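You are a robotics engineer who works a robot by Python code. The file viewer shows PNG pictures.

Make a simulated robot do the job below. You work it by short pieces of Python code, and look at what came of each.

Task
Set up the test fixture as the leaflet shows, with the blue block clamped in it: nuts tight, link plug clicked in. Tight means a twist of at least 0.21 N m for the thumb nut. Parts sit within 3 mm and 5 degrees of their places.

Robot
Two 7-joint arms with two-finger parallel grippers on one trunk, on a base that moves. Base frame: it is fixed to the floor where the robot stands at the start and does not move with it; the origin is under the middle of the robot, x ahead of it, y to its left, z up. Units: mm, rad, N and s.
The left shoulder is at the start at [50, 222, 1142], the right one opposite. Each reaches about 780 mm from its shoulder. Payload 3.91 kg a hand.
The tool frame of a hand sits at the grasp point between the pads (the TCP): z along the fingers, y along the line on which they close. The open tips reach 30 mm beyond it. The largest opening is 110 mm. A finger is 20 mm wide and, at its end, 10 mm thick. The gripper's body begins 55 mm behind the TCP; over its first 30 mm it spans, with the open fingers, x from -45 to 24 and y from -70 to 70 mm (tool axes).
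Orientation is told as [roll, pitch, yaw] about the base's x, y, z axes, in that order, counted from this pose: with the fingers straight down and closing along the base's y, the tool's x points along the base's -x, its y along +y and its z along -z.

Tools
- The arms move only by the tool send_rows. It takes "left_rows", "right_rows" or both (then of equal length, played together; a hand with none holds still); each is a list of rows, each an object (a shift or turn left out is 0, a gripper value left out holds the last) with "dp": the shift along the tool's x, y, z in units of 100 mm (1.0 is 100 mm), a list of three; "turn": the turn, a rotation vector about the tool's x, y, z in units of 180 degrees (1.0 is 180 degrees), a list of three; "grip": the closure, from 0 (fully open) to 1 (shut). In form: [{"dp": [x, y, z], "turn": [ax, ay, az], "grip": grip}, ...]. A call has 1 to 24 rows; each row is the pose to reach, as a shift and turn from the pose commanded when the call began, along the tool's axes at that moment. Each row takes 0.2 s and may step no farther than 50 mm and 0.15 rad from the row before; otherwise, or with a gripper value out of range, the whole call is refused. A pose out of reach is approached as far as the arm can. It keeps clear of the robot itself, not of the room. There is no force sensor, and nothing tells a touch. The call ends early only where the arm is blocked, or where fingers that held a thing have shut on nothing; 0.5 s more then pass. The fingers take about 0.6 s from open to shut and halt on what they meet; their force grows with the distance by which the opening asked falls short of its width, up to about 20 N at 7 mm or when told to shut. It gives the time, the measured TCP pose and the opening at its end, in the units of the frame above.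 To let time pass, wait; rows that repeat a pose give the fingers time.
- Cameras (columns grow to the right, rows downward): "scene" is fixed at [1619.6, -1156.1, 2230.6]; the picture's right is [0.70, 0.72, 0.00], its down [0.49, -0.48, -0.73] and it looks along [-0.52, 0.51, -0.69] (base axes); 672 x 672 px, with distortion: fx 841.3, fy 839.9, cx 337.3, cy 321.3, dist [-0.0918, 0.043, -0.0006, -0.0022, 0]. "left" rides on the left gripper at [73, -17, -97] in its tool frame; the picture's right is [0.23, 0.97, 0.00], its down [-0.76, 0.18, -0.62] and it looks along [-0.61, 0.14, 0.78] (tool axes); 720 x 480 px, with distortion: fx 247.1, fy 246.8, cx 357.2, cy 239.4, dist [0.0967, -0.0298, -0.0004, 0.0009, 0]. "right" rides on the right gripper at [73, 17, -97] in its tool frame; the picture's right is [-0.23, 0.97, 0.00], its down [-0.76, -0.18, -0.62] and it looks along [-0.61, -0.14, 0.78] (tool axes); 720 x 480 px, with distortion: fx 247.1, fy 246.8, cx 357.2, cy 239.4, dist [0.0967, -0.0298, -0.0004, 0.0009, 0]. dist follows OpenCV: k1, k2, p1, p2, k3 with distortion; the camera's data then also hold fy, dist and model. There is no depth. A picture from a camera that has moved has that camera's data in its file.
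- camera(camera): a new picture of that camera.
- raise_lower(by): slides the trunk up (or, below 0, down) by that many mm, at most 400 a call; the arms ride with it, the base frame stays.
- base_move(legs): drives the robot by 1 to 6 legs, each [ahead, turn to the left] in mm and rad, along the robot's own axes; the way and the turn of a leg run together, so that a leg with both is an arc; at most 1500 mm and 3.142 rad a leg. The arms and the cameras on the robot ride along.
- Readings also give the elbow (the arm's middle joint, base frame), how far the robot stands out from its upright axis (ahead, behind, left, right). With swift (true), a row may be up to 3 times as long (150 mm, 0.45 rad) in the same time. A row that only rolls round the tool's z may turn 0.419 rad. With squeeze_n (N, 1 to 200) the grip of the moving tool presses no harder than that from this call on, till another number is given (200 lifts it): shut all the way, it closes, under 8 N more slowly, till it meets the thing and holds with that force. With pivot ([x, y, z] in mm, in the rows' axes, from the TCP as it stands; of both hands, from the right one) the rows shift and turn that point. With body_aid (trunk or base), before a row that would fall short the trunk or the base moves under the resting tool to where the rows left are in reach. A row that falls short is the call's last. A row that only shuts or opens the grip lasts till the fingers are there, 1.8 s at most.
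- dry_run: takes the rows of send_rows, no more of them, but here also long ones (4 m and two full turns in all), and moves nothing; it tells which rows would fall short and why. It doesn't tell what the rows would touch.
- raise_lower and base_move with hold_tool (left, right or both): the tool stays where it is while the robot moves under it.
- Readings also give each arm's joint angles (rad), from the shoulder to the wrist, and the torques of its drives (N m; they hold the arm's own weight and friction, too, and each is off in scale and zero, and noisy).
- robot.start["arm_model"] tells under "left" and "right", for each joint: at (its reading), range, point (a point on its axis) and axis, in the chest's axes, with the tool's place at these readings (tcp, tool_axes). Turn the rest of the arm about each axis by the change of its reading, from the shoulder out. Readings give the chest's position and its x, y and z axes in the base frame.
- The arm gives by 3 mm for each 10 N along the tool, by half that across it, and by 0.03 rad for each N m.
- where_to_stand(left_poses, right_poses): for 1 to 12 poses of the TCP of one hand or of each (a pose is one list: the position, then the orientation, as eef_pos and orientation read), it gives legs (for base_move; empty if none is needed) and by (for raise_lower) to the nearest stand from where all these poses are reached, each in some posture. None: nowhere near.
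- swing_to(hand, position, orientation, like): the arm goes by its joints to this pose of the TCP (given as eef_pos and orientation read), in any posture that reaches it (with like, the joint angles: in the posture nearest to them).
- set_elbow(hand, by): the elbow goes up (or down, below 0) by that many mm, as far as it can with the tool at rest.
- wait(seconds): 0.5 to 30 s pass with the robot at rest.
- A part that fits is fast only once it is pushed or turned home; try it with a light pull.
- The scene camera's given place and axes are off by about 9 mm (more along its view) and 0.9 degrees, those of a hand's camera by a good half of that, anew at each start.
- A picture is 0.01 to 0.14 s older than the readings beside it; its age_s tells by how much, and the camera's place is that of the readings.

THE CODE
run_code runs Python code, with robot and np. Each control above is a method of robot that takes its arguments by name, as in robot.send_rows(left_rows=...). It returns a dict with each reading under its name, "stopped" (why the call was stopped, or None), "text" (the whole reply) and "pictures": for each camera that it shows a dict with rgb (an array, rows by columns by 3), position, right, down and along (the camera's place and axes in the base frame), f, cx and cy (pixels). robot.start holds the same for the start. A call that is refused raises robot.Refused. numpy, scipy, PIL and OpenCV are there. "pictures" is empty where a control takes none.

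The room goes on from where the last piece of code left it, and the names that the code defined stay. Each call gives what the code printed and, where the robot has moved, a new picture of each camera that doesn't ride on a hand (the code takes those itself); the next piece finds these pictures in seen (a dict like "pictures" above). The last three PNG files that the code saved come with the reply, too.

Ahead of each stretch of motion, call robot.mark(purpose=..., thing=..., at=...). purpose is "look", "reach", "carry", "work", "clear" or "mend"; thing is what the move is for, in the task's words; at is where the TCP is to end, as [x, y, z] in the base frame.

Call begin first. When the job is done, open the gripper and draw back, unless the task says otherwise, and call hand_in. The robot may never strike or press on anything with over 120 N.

Request:
begin()

```text
The code runs in /workdir/runs/start0.
time: 0.0
left_eef_pos: [403.1, 9.8, 1241.8]
left_orientation: [-0.002, 0.0, 0.005]
left_grip_width: 110.3
left_joint angles: [2.393, 0.148, -1.792, 1.216, -0.78, 1.78, -2.077]
left_joint torques: [11.8, 2.19, 4.65, -3.26, 0.24, 0.08, -0.1]
left_elbow: [257.7, 247.5, 1358.3]
right_eef_pos: [294.6, -274.2, 1138.9]
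right_orientation: [0.0, 0.001, 0.0]
right_grip_width: 110.0
right_joint angles: [-0.054, 2.164, 0.527, 2.154, -0.836, 1.571, -2.379]
right_joint torques: [4.64, 6.99, 5.67, -2.48, -0.03, 0.01, -0.04]
right_elbow: [78.4, -462.8, 1314.7]
trunk travel left (down, up): [-384.0, 98.0]
robot x, y, heading: [-0.5, 0.9, -0.001]
stands out: [450.0, 293.0, 314.0, 537.0]
chest position: [0.2, -0.4, 1141.9]
chest axes: [[1.0, 0.0, 0.0], [0.0, 1.0, 0.0], [0.0, 0.0, 1.0]]
at 0 s; pictures: scene
```

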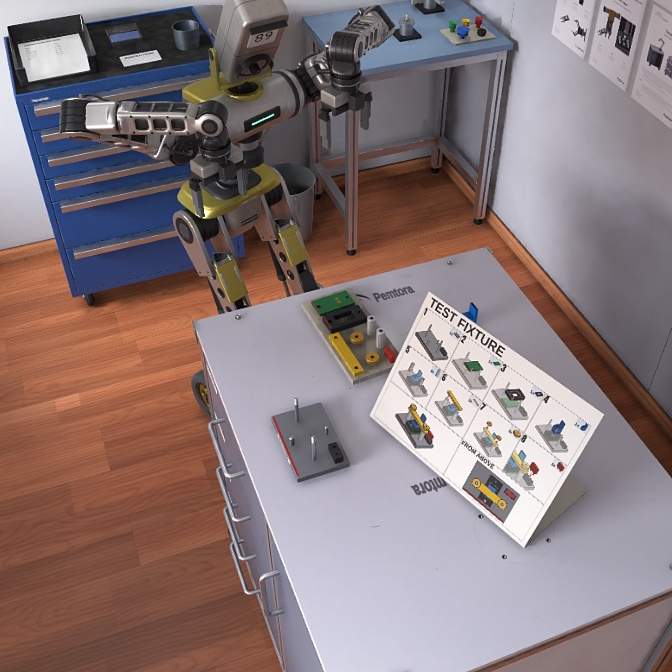

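```python
from PIL import Image
import cv2
print(robot.start.keys())
print(robot.start['arm_model'])
p=robot.start['pictures']['scene']
print({k:v for k,v in p.items() if k!='rgb'})
def crop(rgb,box,scale,name):
    im=Image.fromarray(rgb).crop(box); im=im.resize((int(im.width*scale),int(im.height*scale)),Image.LANCZOS); im.save(name)
crop(p['rgb'],(360,280,620,560),5,'a.png')
l=robot.camera(camera='left'); r=robot.camera(camera='right')
print(l['text'])
Image.fromarray(np.vstack([l['pictures']['left']['rgb'],r['pictures']['right']['rgb']])).save('b.png')
crop(p['rgb'],(250,270,500,500),5,'c.png')
```

```text
dict_keys(['stopped', 'text', 'time', 'left_eef_pos', 'left_orientation', 'left_grip_width', 'left_joint angles', 'left_joint torques', 'left_elbow', 'right_eef_pos', 'right_orientation', 'right_grip_width', 'right_joint angles', 'right_joint torques', 'right_elbow', 'trunk travel left (down, up)', 'robot x, y, heading', 'stands out', 'chest position', 'chest axes', 'pictures', 'arm_model'])
{'left': {'at': [2.39302, 0.148, -1.79193, 1.21649, -0.78069, 1.78076, -2.07659], 'range': [[-1.15192, 2.96706], [-0.40143, 2.56563], [-2.56563, 2.56563], [0.03491, 2.51327], [-2.86234, 2.86234], [-2.00713, 2.00713], [-3.00197, 3.00197]], 'point': [[50.0, 157.8, 0.0], [50.0, 222.2, 0.0], [110.1, 235.4, 64.7], [255.5, 246.8, 214.8], [310.2, 177.6, 248.0], [403.4, 10.3, 289.2], [403.5, 10.2, 234.2]], 'axis': [[0.0, -1.0, 0.0], [-0.7327, 0.0, 0.6806], [-0.6732, -0.1474, -0.7247], [0.6928, 0.2169, -0.6877], [-0.476, 0.854, -0.2102], [0.8734, 0.487, 0.0004], [-0.0012, 0.0013, 1.0]], 'slides': [False, False, False, False, False, False, False], 'tcp': [403.7, 10.1, 99.2], 'tool_axes': [[-1.0, -0.0029, -0.0012], [-0.0029, 1.0, -0.0013], [0.0012, -0.0013, -1.0]]}, 'right': {'at': [-0.05358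, 2.16508, 0.52657, 2.15356, -0.83636, 1.57097, -2.37888], 'range': [[-1.15192, 2.96706], [-0.40143, 2.56563], [-2.56563, 2.56563], [0.03491, 2.51327], [-2.86234, 2.86234], [-2.00713, 2.00713], [-3.00197, 3.00197]], 'point': [[50.0, -157.8, 0.0], [50.0, -222.2, 0.0], [52.7, -296.2, 49.9], [76.6, -463.2, 173.8], [153.5, -410.3, 187.2], [295.1, -275.0, 187.4], [295.1, -274.9, 132.4]], 'axis': [[0.0, -1.0, 0.0], [-0.9986, 0.0, 0.0536], [0.03, -0.8286, 0.5591], [-0.4634, 0.4841, 0.7423], [0.7229, 0.6909, 0.0007], [-0.6909, 0.7229, 0.0], [0.0004, 0.0004, -1.0]], 'slides': [False, False, False, False, False, False, False], 'tcp': [295.2, -274.9, -2.6], 'tool_axes': [[-1.0, 0.0, -0.0004], [0.0, 1.0, 0.0004], [0.0004, 0.0004, -1.0]]}}
{'position': array([ 1619.6, -1156.1,  2230.6]), 'right': array([0.6964, 0.7177, 0.    ]), 'down': array([ 0.4942, -0.4795, -0.7252]), 'along': array([-0.5205,  0.505 , -0.6885]), 'f': 841.3, 'cx': 337.3, 'cy': 321.3, 'fy': 839.9, 'dist': array([-0.0918,  0.043 , -0.0006, -0.0022,  0.    ]), 'model': 'radial', 'age_s': 0.099}
taken
at 0 s; pictures: a.png, b.png, c.png
```

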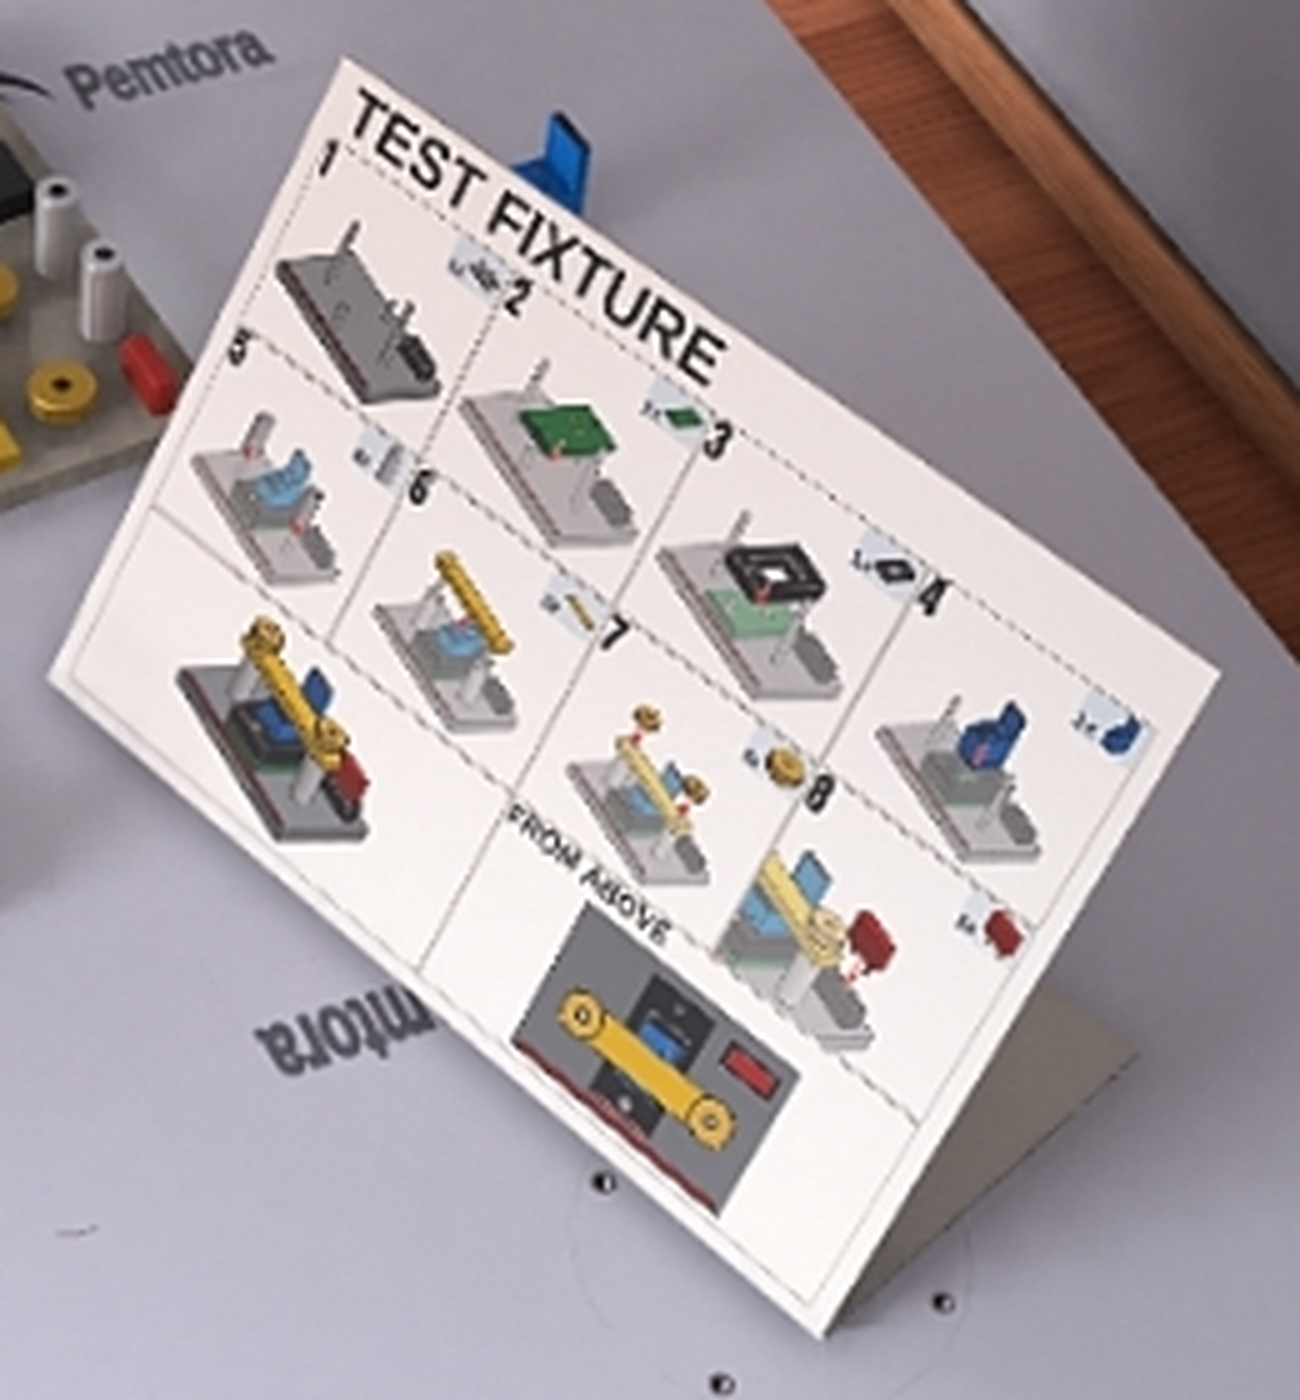

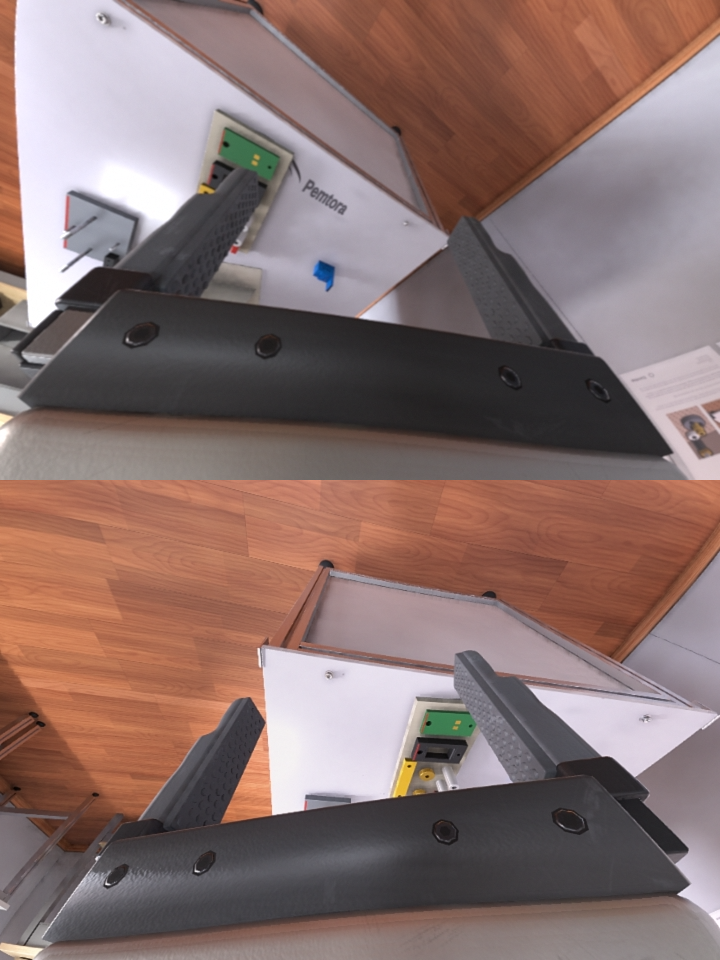

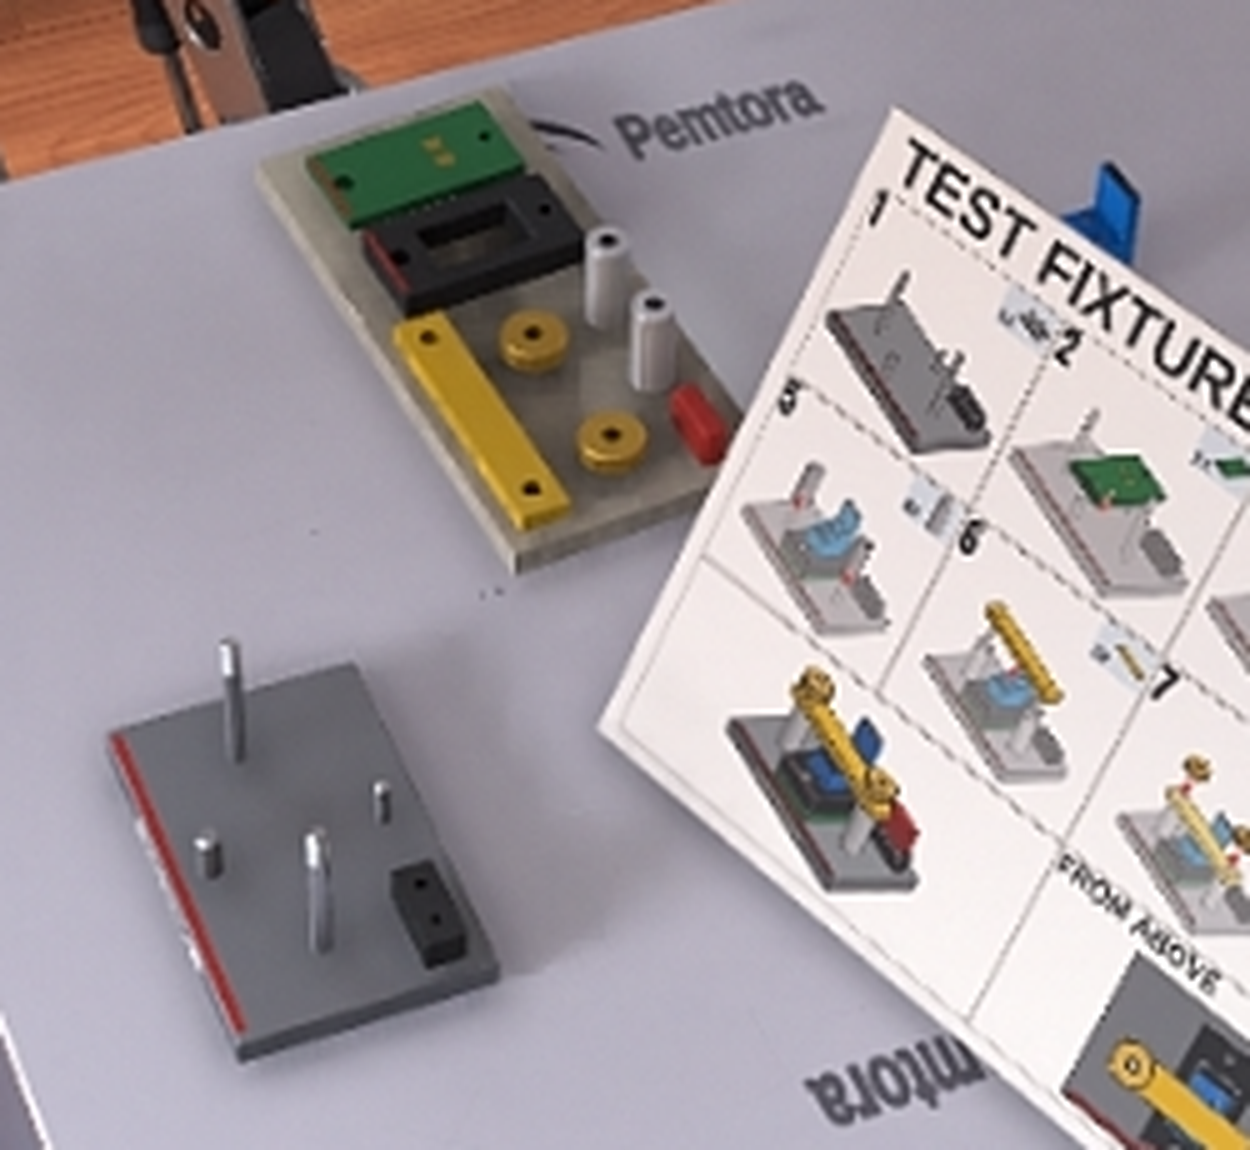

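```python
from scipy.spatial.transform import Rotation as Rot
from scipy.optimize import least_squares
np.set_printoptions(precision=2,suppress=True,linewidth=160)
S0=robot.start['pictures']['scene']; L0=l['pictures']['left']; R0=r['pictures']['right']
print({k:v for k,v in L0.items() if k!='rgb'})
def Kof(p): return np.array([[p['f'],0,p['cx']],[0,p['fy'],p['cy']],[0,0,1.]])
def Rof(p):
    M=np.array([p['right'],p['down'],p['along']],float).T
    U,_,Vt=np.linalg.svd(M); return U@Vt
def ray(p,uv):
    uv=np.asarray(uv,float).reshape(-1,1,2)
    n=cv2.undistortPointsIter(uv,Kof(p),np.array(p['dist'],float),None,None,(3,100,1e-10)).reshape(-1,2)
    d=np.c_[n,np.ones(len(n))]@Rof(p).T
    return d/np.linalg.norm(d,axis=1,keepdims=True)
def onz(p,uv,z):
    d=ray(p,uv); o=np.array(p['position'],float)
    return (o+d*((z-o[2])/d[:,2])[:,None]).squeeze()
def proj(p,X):
    X=np.asarray(X,float); sh=X.shape[:-1]
    c=(X.reshape(-1,3)-np.array(p['position']))@Rof(p)
    x=c[:,0]/c[:,2]; y=c[:,1]/c[:,2]; k1,k2,p1,p2,k3=p['dist']; r2=x*x+y*y
    g=1+k1*r2+k2*r2*r2+k3*r2**3
    xd=x*g+2*p1*x*y+p2*(r2+2*x*x); yd=y*g+p1*(r2+2*y*y)+2*p2*x*y
    u=p['f']*xd+p['cx']; v=p['fy']*yd+p['cy']
    bad=(c[:,2]<=0)|(r2>3.6); u[bad]=-1e4; v[bad]=-1e4
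    return np.c_[u,v].reshape(sh+(2,))
def tri(*obs):
    A=np.zeros((3,3)); b=np.zeros(3)
    for p,uv in obs:
        d=ray(p,uv)[0]; M=np.eye(3)-np.outer(d,d); A+=M; b+=M@np.array(p['position'])
    X=np.linalg.solve(A,b)
    return X,[np.round(proj(p,X)-uv,1) for p,uv in obs]
print('screw1',tri((S0,(238,316)),(L0,(103,19)),(R0,(329,195))))
print('screw2',tri((S0,(451,262)),(L0,(406,223)),(R0,(645,239))))
print('corner',tri((S0,(194,321)),(R0,(259,167))))
print('corner2',tri((S0,(489,247)),(R0,(718,234)),(L0,(447,234))))
print('hole',tri((S0,(318.8,306.8)),(R0,(428,242)),(L0,(226,144))))
crop(L0['rgb'],(40,80,360,320),4,'a.png'); crop(R0['rgb'],(290,200,510,340),6,'b.png')
```

```text
{'position': array([ 329.5,   -5.8, 1339.1]), 'right': array([-0.23,  0.97,  0.  ]), 'down': array([0.76, 0.18, 0.62]), 'along': array([ 0.61,  0.14, -0.78]), 'f': 247.1, 'cx': 357.2, 'cy': 239.4, 'fy': 246.8, 'dist': array([ 0.1 , -0.03, -0.  ,  0.  ,  0.  ]), 'model': 'radial', 'age_s': 0.05}
screw1 (array([ 407.01, -333.82,  877.71]), [array([-8.8,  0.1]), array([5.3, 7.6]), array([8.5, 1.3])])
screw2 (array([633.78, 189.56, 862.56]), [array([-3.9,  4.2]), array([1.9, 3.3]), array([ 6.1, -0.1])])
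corner (array([ 346.51, -416.81,  877.32]), [array([-8.6, -0.6]), array([14.2,  5.1])])
corner2 (array([655.65, 313.49, 852.74]), [array([-5.2,  4.9]), array([ 1.6, -1.6]), array([4.6, 6.2])])
hole (array([ 533.16, -187.71,  888.81]), [array([-7.7,  2.6]), array([6.2, 1.1]), array([4. , 5.3])])
at 0 s; pictures: a.png, b.png
```

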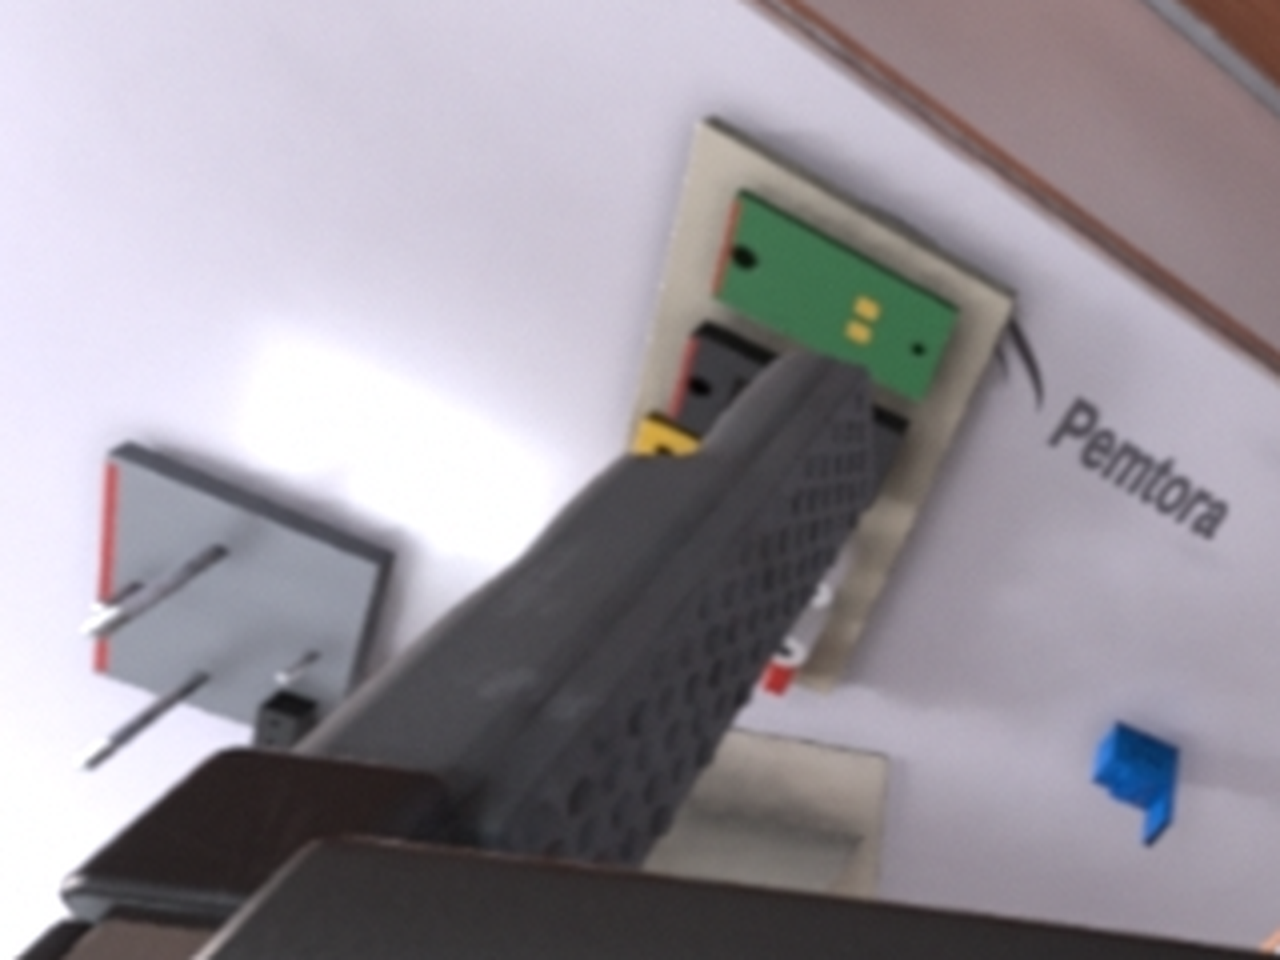

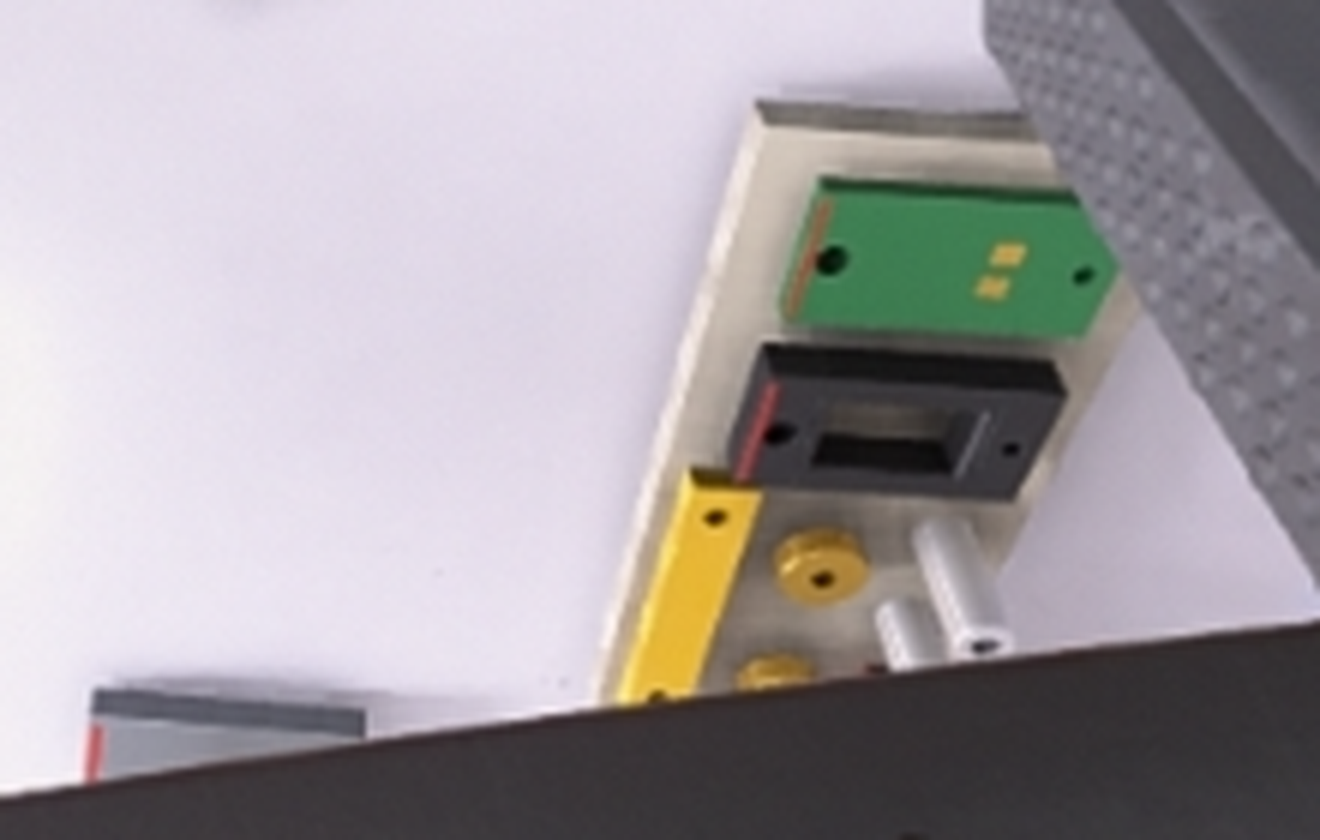

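```python
def ortho(p,z,x0,x1,y0,y1,s,grid=100,name=None):
    # x to the right, y up
    xs=np.arange(x0,x1,1/s); ys=np.arange(y1,y0,-1/s)
    X,Y=np.meshgrid(xs,ys); uv=proj(p,np.dstack([X,Y,np.full_like(X,z)])).astype(np.float32)
    im=cv2.remap(p['rgb'],uv[...,0],uv[...,1],cv2.INTER_CUBIC)
    if grid:
        ov=im.copy()
        for x in np.arange(np.ceil(x0/grid)*grid,x1,grid):
            cv2.line(ov,(int((x-x0)*s),0),(int((x-x0)*s),im.shape[0]),(0,255,255),1)
        for y in np.arange(np.ceil(y0/grid)*grid,y1,grid):
            cv2.line(ov,(0,int((y1-y)*s)),(im.shape[1],int((y1-y)*s)),(0,255,255),1)
        im=cv2.addWeighted(im,.7,ov,.3,0)
        for x in np.arange(np.ceil(x0/grid)*grid,x1,grid): cv2.putText(im,'%d'%x,(int((x-x0)*s)+2,12),0,.4,(255,0,255),1)
        for y in np.arange(np.ceil(y0/grid)*grid,y1,grid): cv2.putText(im,'%d'%y,(2,int((y1-y)*s)-2),0,.4,(255,0,255),1)
    if name: Image.fromarray(im).save(name)
    return im
ortho(S0,865,0,1700,-1100,500,0.7,name='a.png')
ortho(S0,0,-1500,1500,-1500,1500,0.35,grid=250,name='b.png')
src=np.float32([[360+343/5,280+55/5],[360+1222/5,280+672/5],[360+825/5,280+1338/5],[360+48/5,280+682/5]])-0.5
W,H=1500,1200
M=cv2.getPerspectiveTransform(src,np.float32([[0,0],[W,0],[W,H],[0,H]]))
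Image.fromarray(cv2.warpPerspective(S0['rgb'],M,(W,H),flags=cv2.INTER_LANCZOS4)).save('c.png')
```

```text
at 0 s; pictures: a.png, b.png, c.png
```

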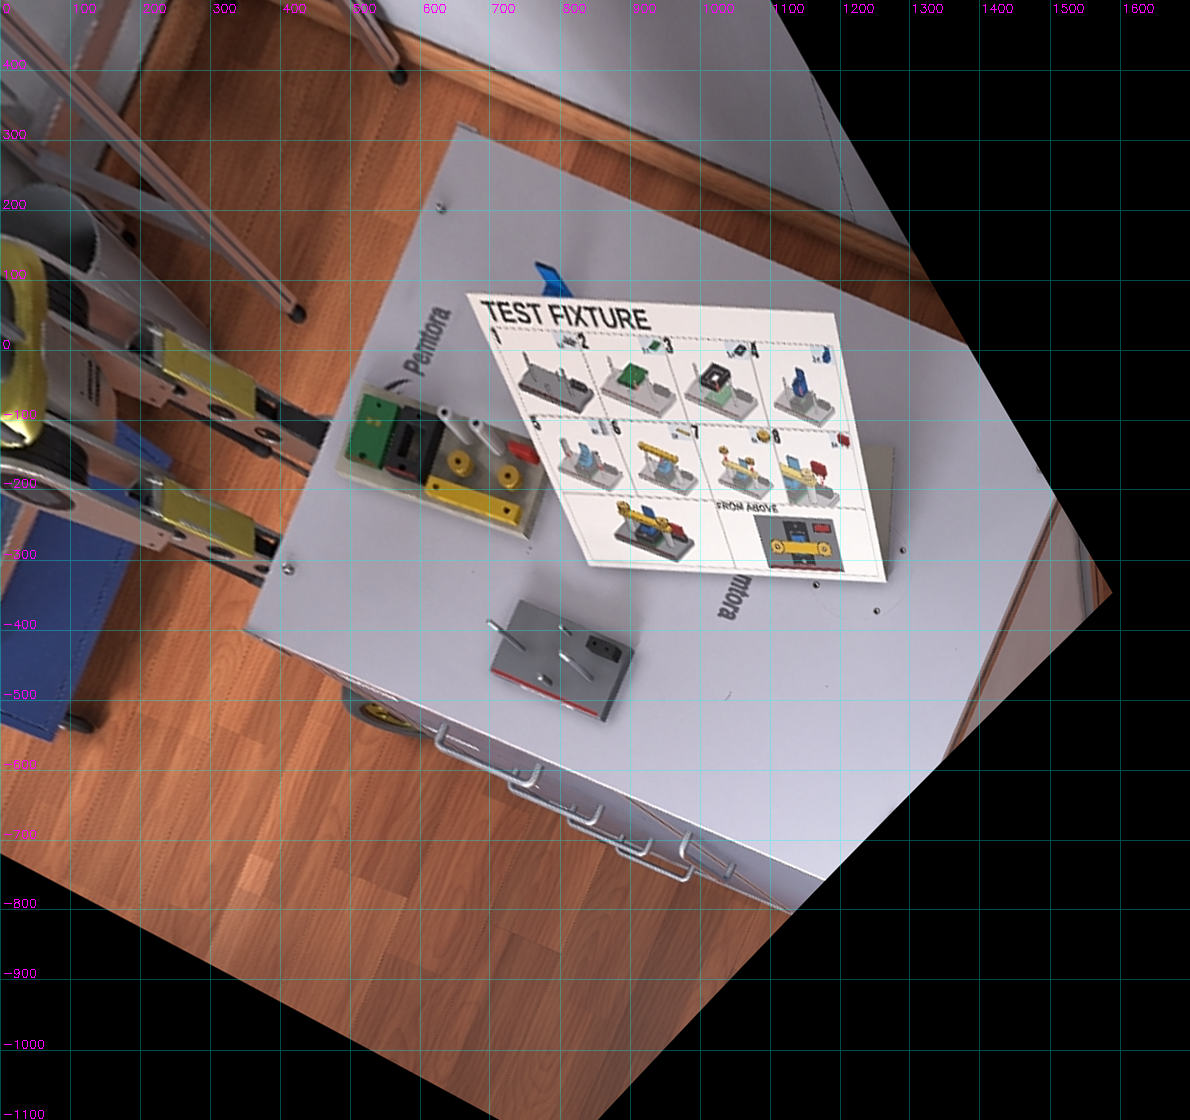

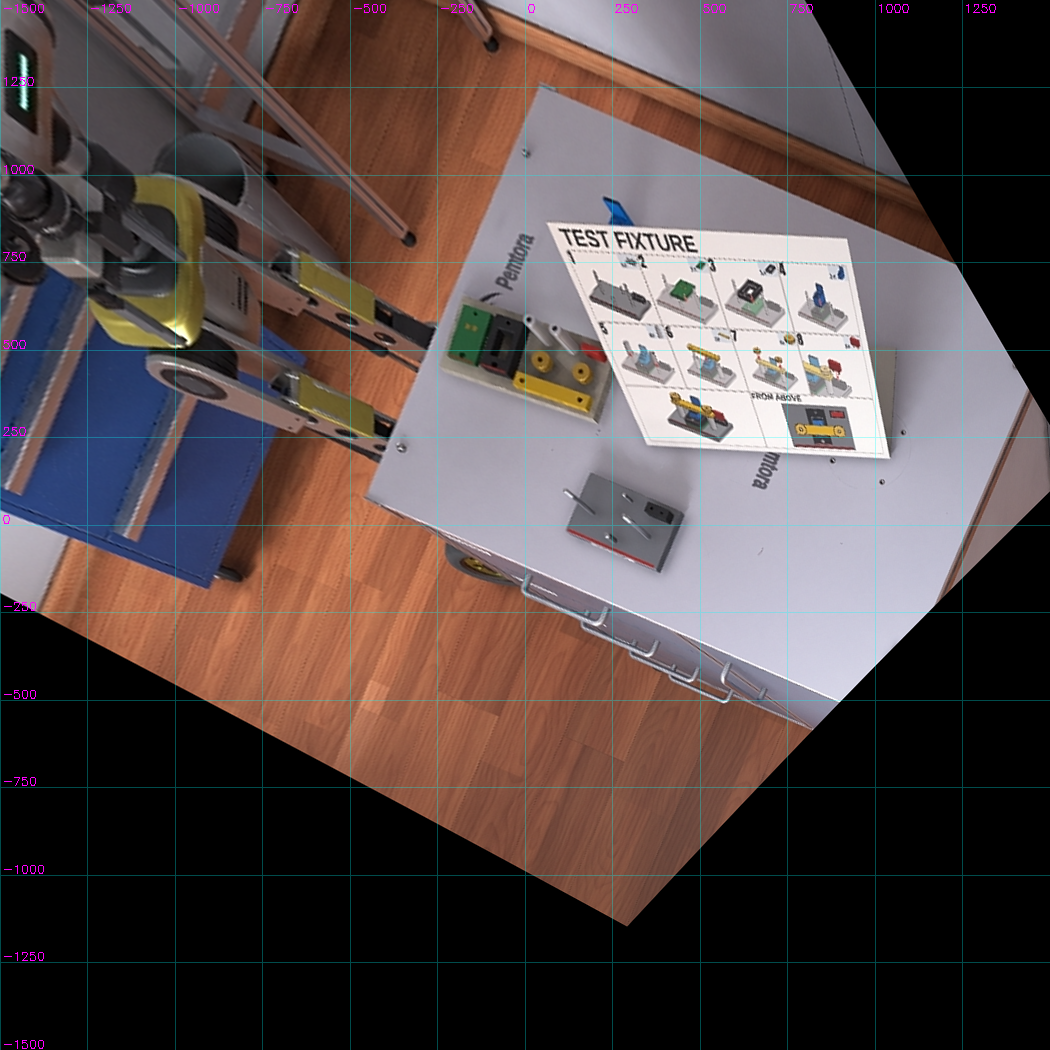

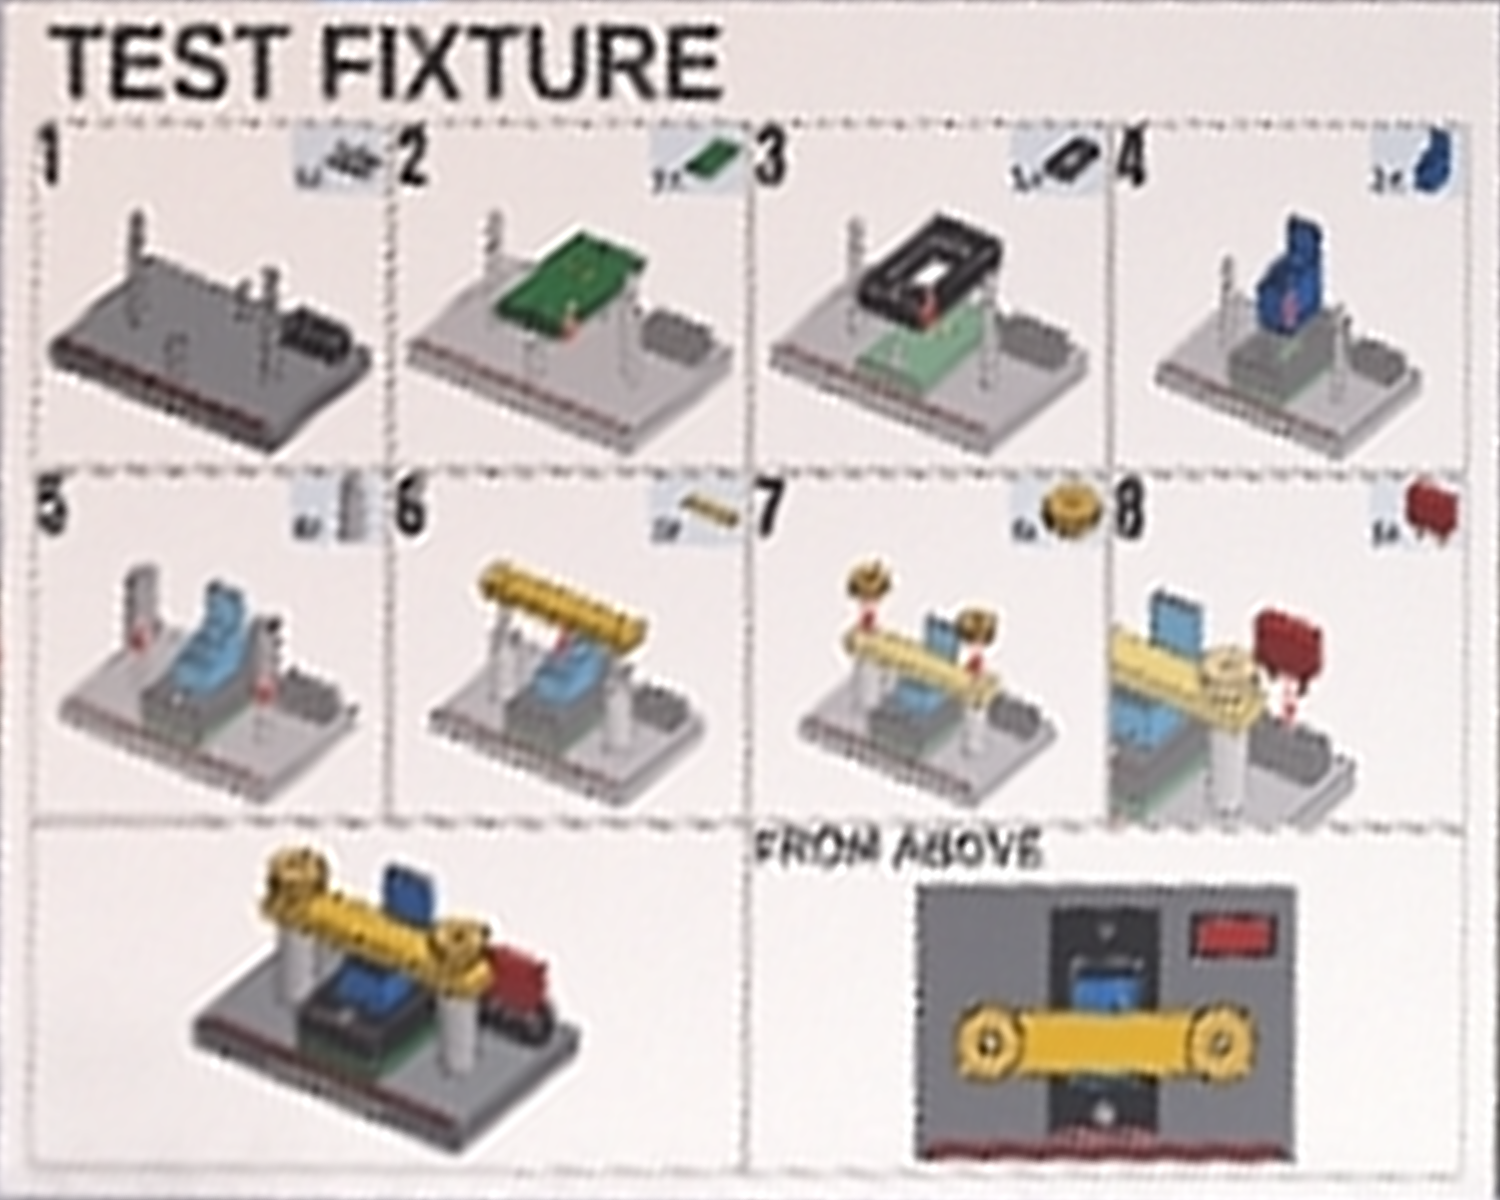

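```python
def zoom(p,box,s,name=None,marks=(),step=10,gamma=1.0,lines=()):
    rgb=p['rgb'] if isinstance(p,dict) else p
    x0,y0,x1,y1=box
    M=np.array([[s,0,-x0*s],[0,s,-y0*s]],float)   # pixel centre x0 -> 0
    im=cv2.warpAffine(rgb,M,(int((x1-x0)*s),int((y1-y0)*s)),flags=cv2.INTER_CUBIC)
    if gamma!=1: im=(255*(im/255.)**gamma).astype(np.uint8)
    if step:
        for x in range(int(np.ceil(x0/step)*step),int(x1),step):
            X=int((x-x0)*s); cv2.line(im,(X,0),(X,6),(0,255,255),1); cv2.putText(im,str(x),(X+2,16),0,.35,(255,0,255),1)
        for y in range(int(np.ceil(y0/step)*step),int(y1),step):
            Y=int((y-y0)*s); cv2.line(im,(0,Y),(6,Y),(0,255,255),1); cv2.putText(im,str(y),(8,Y+4),0,.35,(255,0,255),1)
    for m in marks:
        cv2.drawMarker(im,(int(round((m[0]-x0)*s)),int(round((m[1]-y0)*s))),(255,0,255),cv2.MARKER_CROSS,9,1)
    for ln in lines:
        ln=np.asarray(ln)
        if (np.abs(ln)>5000).any(): continue
        cv2.polylines(im,[np.round((ln-[x0,y0])*s*16).astype(np.int32)],False,(0,255,255),1,cv2.LINE_AA,4)
    if name: Image.fromarray(im).save(name)
    return im
zoom(S0,(150,150,350,440),4.5,'a.png',step=20,gamma=.7)
zoom(S0,(260,280,410,490),7,'b.png')
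zoom(L0,(50,100,350,300),5,'c.png',step=20)
```

```text
at 0 s; pictures: a.png, b.png, c.png
```

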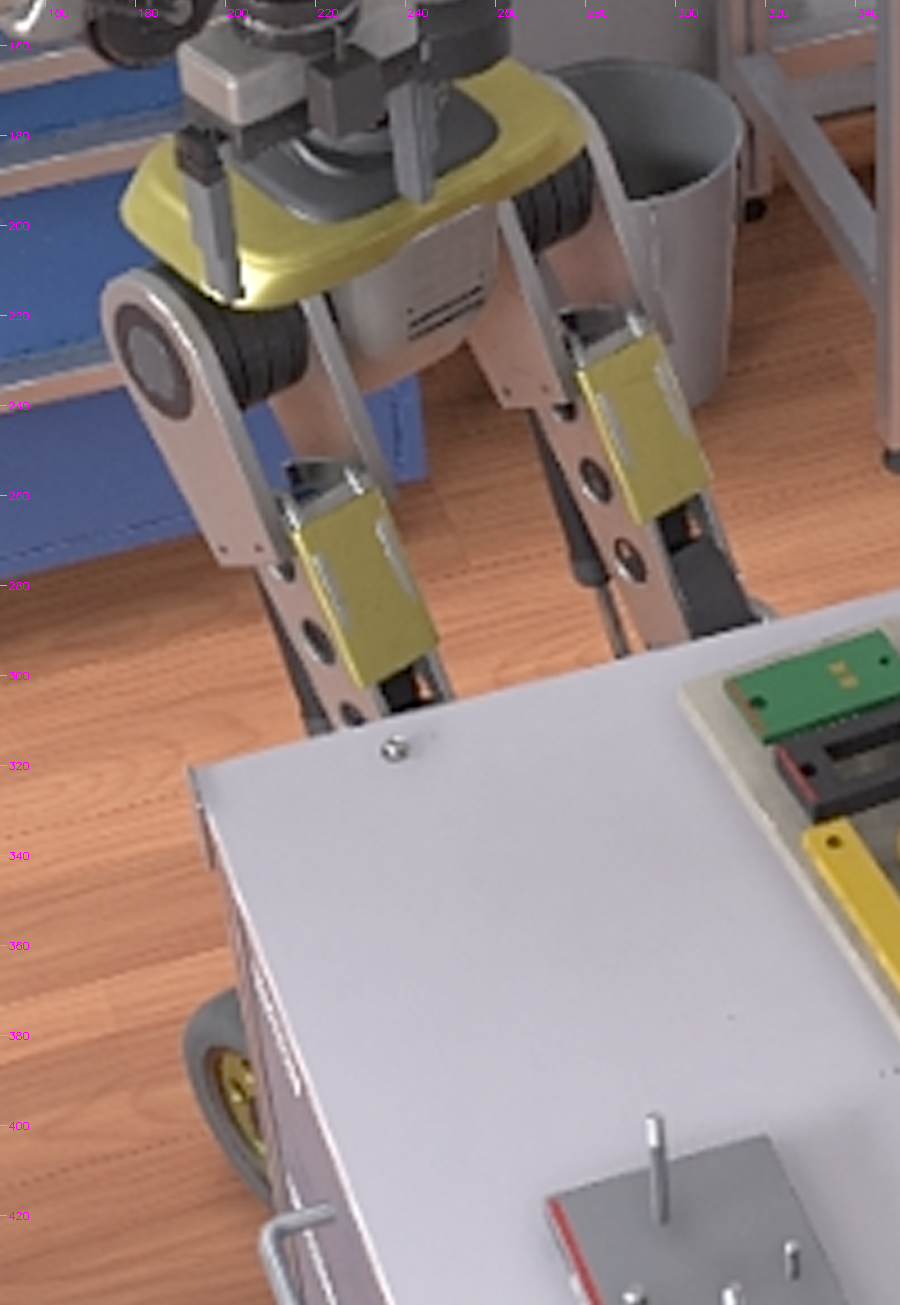

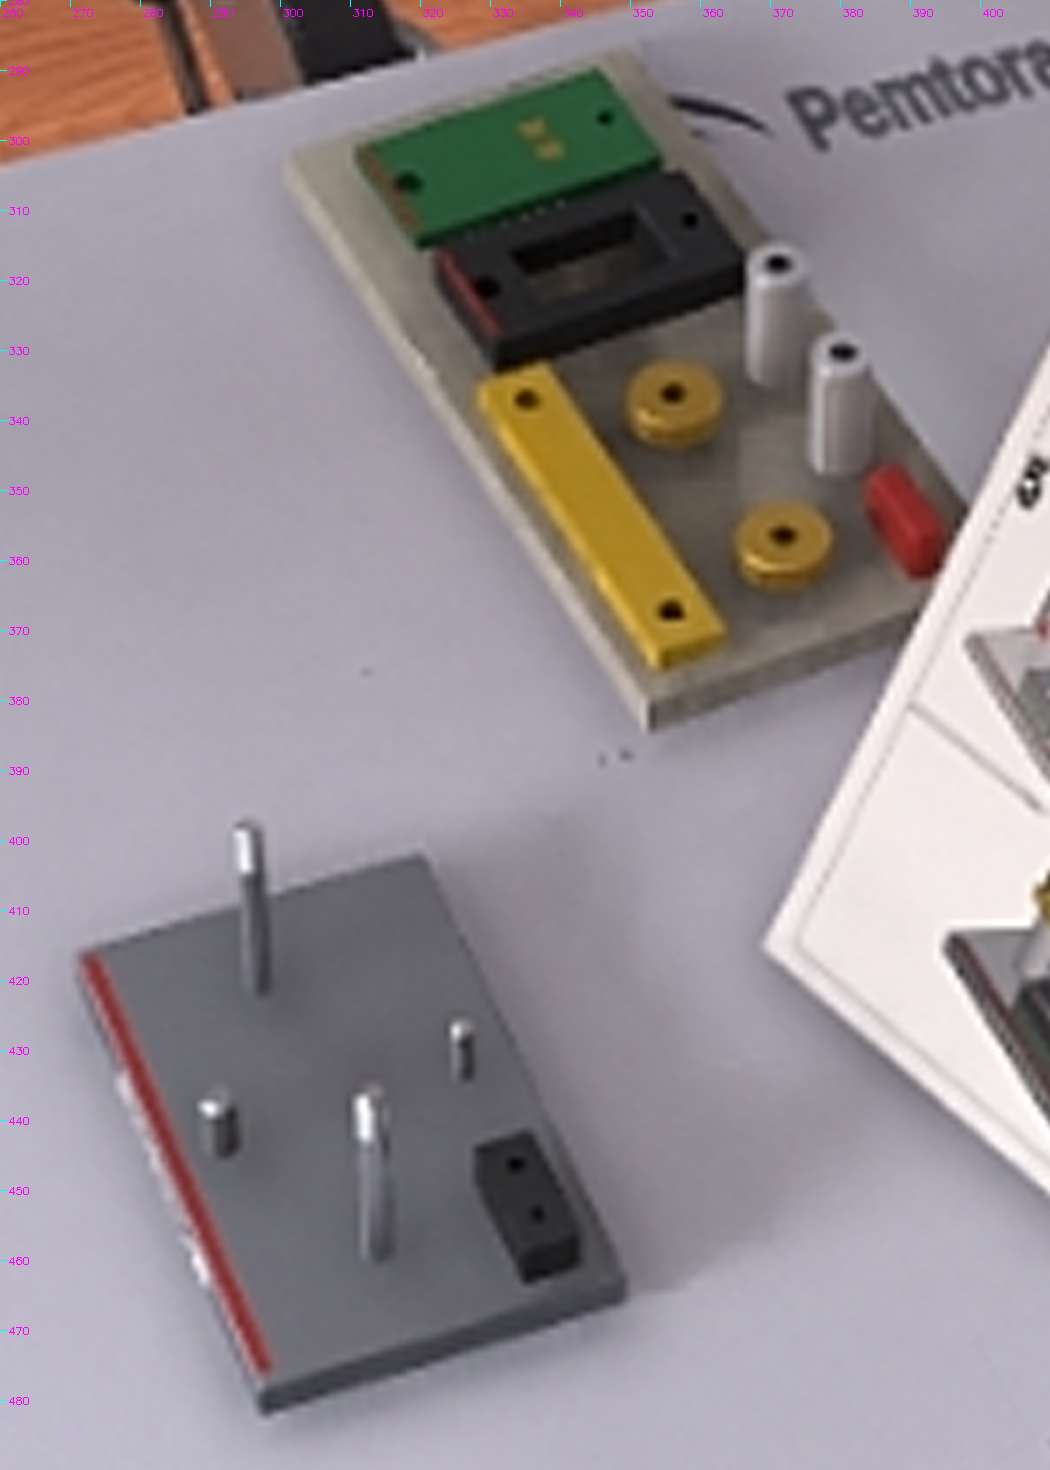

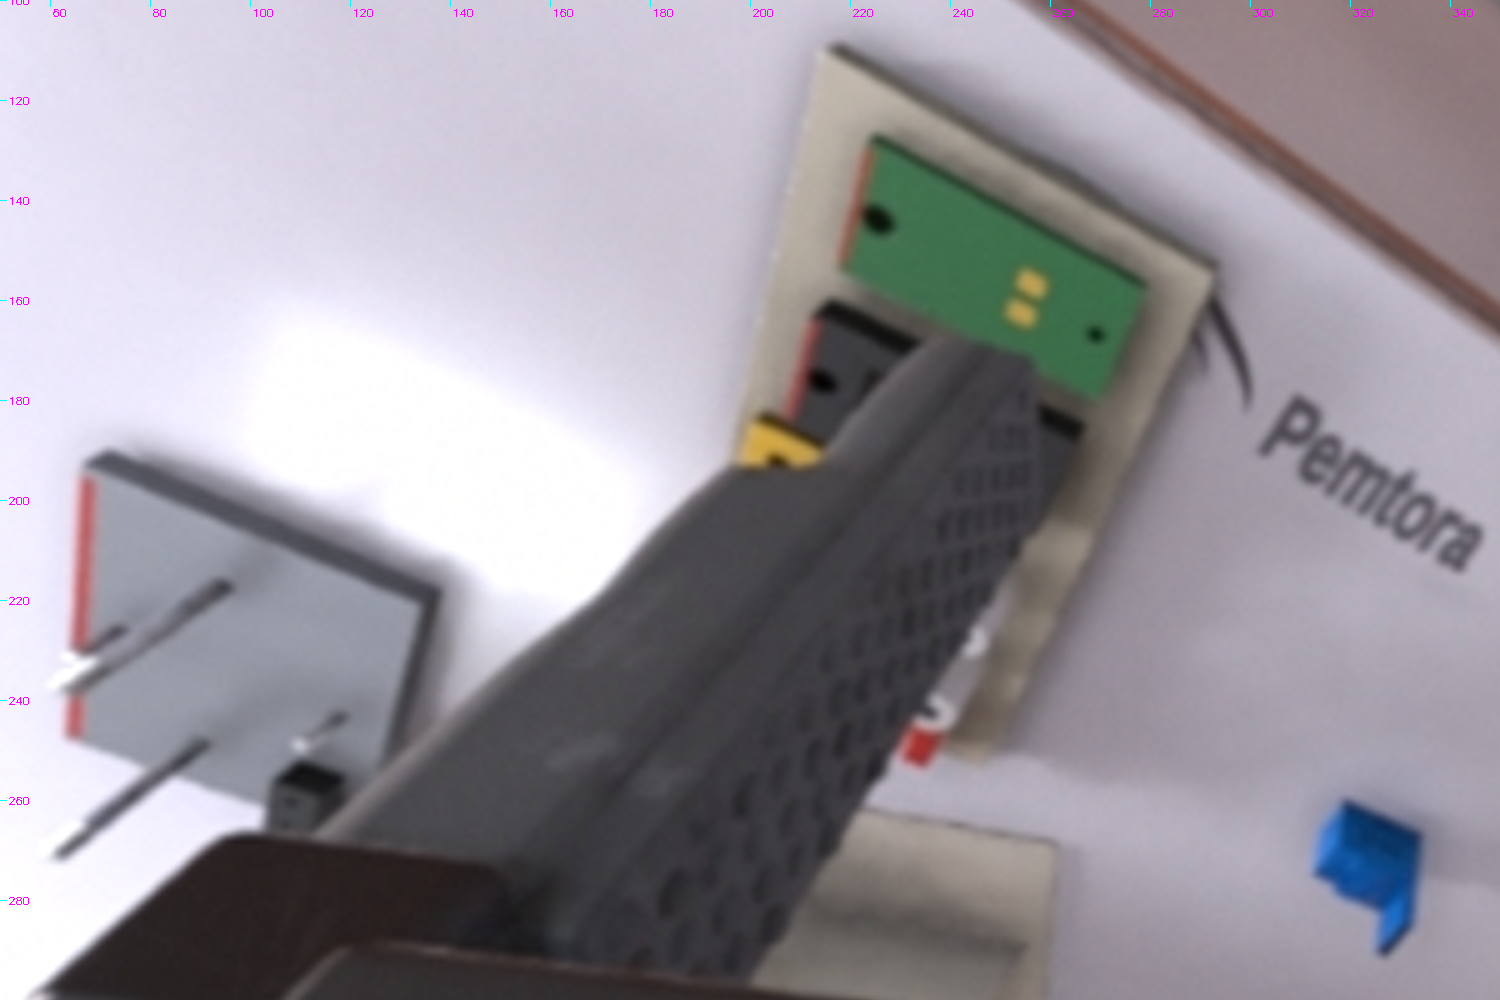

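```python
PIC={'S0':('scene',S0),'L0':('left',L0),'R0':('right',R0)}
OBS={'S0':dict(gb=(318.3,306.0),gs=(346.4,296.9),nb=(329.7,321.0),ns=(358.6,311.3),b1=(335.1,337.0),b2=(355.9,367.3),n1=(356.1,336.3),s1=(371.1,317.6),
 pFL=(271.1,416.1),pBL=(320.4,401.9),pFR=(297.4,478.3),st1=(297.1,421.4),st2=(314,459.3),sp=(326.3,433.7),scr1=(237.8,316.2),scr2=(451,262),tFL=(300.4,302.9),tBL=(350.7,286.7)),
'L0':dict(gb=(225.4,144),gs=(269.2,166.6),nb=(214.4,176.2),b1=(205.6,192.6),pFL=(66.8,193.4),pBL=(135,220.4),pFR=(63.2,248),st1=(94.8,217.2),st2=(90.6,248.8),sp=(118.4,243.2),tFL=(214.8,110.6),tBL=(292.6,154.4),scr1=(103,19),scr2=(406,223)),
'R0':dict(gb=(428.2,242.8),gs=(470.2,245.3),nb=(419.5,271.7),ns=(458,274.3),b1=(408.7,285.7),b2=(399.2,315.7),n1=(426.5,296),s1=(453.7,307),pFL=(304.8,318.5),pBL=(350.2,322),tFL=(415.7,220.2),scr1=(329,195),scr2=(645,239))}
def adj(p,d):
    R=Rof(p); q=dict(p); q['position']=np.array(p['position'])+R@d[:3]; R2=R@Rot.from_rotvec(d[3:]).as_matrix()
    q['right'],q['down'],q['along']=R2.T; return q
names=sorted({n for o in OBS.values() for n in o})
X0=np.array([tri(*[(PIC[k][1],OBS[k][n]) for k in OBS if n in OBS[k]])[0] for n in names])
cams=['scene','left','right']
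def res(x):
    D={c:x[6*i:6*i+6] for i,c in enumerate(cams)}; X=dict(zip(names,x[18:].reshape(-1,3))); out=[]
    for k in OBS:
        q=adj(PIC[k][1],D[PIC[k][0]])
        for n,uv in OBS[k].items(): out+=list((proj(q,X[n])-uv)/0.5)
    for c in cams:
        s=1 if c=='scene' else .55
        out+=list(D[c][:3]/(6*s))+list(D[c][3:]/(0.01*s))
    for a,b in [('gb','gs'),('nb','ns'),('b1','b2'),('pFL','pBL'),('pFL','pFR'),('st1','st2'),('st1','pFL'),('sp','pFL'),('scr1','scr2'),('tFL','tBL')]: out.append((X[a][2]-X[b][2])/.5)
    return np.array(out)
sol=least_squares(res,np.r_[np.zeros(18),X0.ravel()],x_scale='jac',loss='soft_l1')
CAL={c:sol.x[6*i:6*i+6].copy() for i,c in enumerate(cams)}
print({c:(v[:3],np.degrees(v[3:])) for c,v in CAL.items()},np.sqrt(np.mean(sol.fun**2)))
PT=dict(zip(names,sol.x[18:].reshape(-1,3)))
for n in names: print(n,PT[n])
S=adj(S0,CAL['scene']); La=adj(L0,CAL['left']); Ra=adj(R0,CAL['right'])
zt=PT['pFL'][2]-12
ortho(S,zt,300,1300,-800,350,1.1,name='a.png')
ortho(La,zt,300,1300,-800,350,1.1,name='b.png')
```

```text
{'scene': (array([-3.28, -0.34, -1.04]), array([ 0.03, -0.68, -0.1 ])), 'left': (array([-2.66,  0.95,  0.2 ]), array([0.05, 0.24, 0.04])), 'right': (array([ 3.22, -1.69, -0.3 ]), array([0.02, 0.61, 0.08]))} 0.4036100381625763
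b1 [ 627.46 -235.61  898.27]
b2 [ 726.44 -267.59  898.2 ]
gb [ 522.95 -191.27  896.69]
gs [ 545.39 -120.42  896.65]
n1 [ 661.9  -203.53  903.44]
nb [ 584.56 -212.52  904.55]
ns [ 607.73 -142.11  904.58]
pBL [ 738.83 -385.89  888.79]
pFL [ 697.95 -486.36  889.09]
pFR [ 853.77 -552.19  889.18]
s1 [ 665.1  -159.43  934.99]
scr1 [ 401.34 -338.53  877.06]
scr2 [617.82 176.27 876.95]
sp [ 811.83 -435.74  889.17]
st1 [ 746.31 -457.25  889.26]
st2 [ 842.64 -497.41  889.31]
tBL [517.02 -81.85 886.12]
tFL [ 477.25 -206.69  886.06]
at 0 s; pictures: a.png, b.png
```

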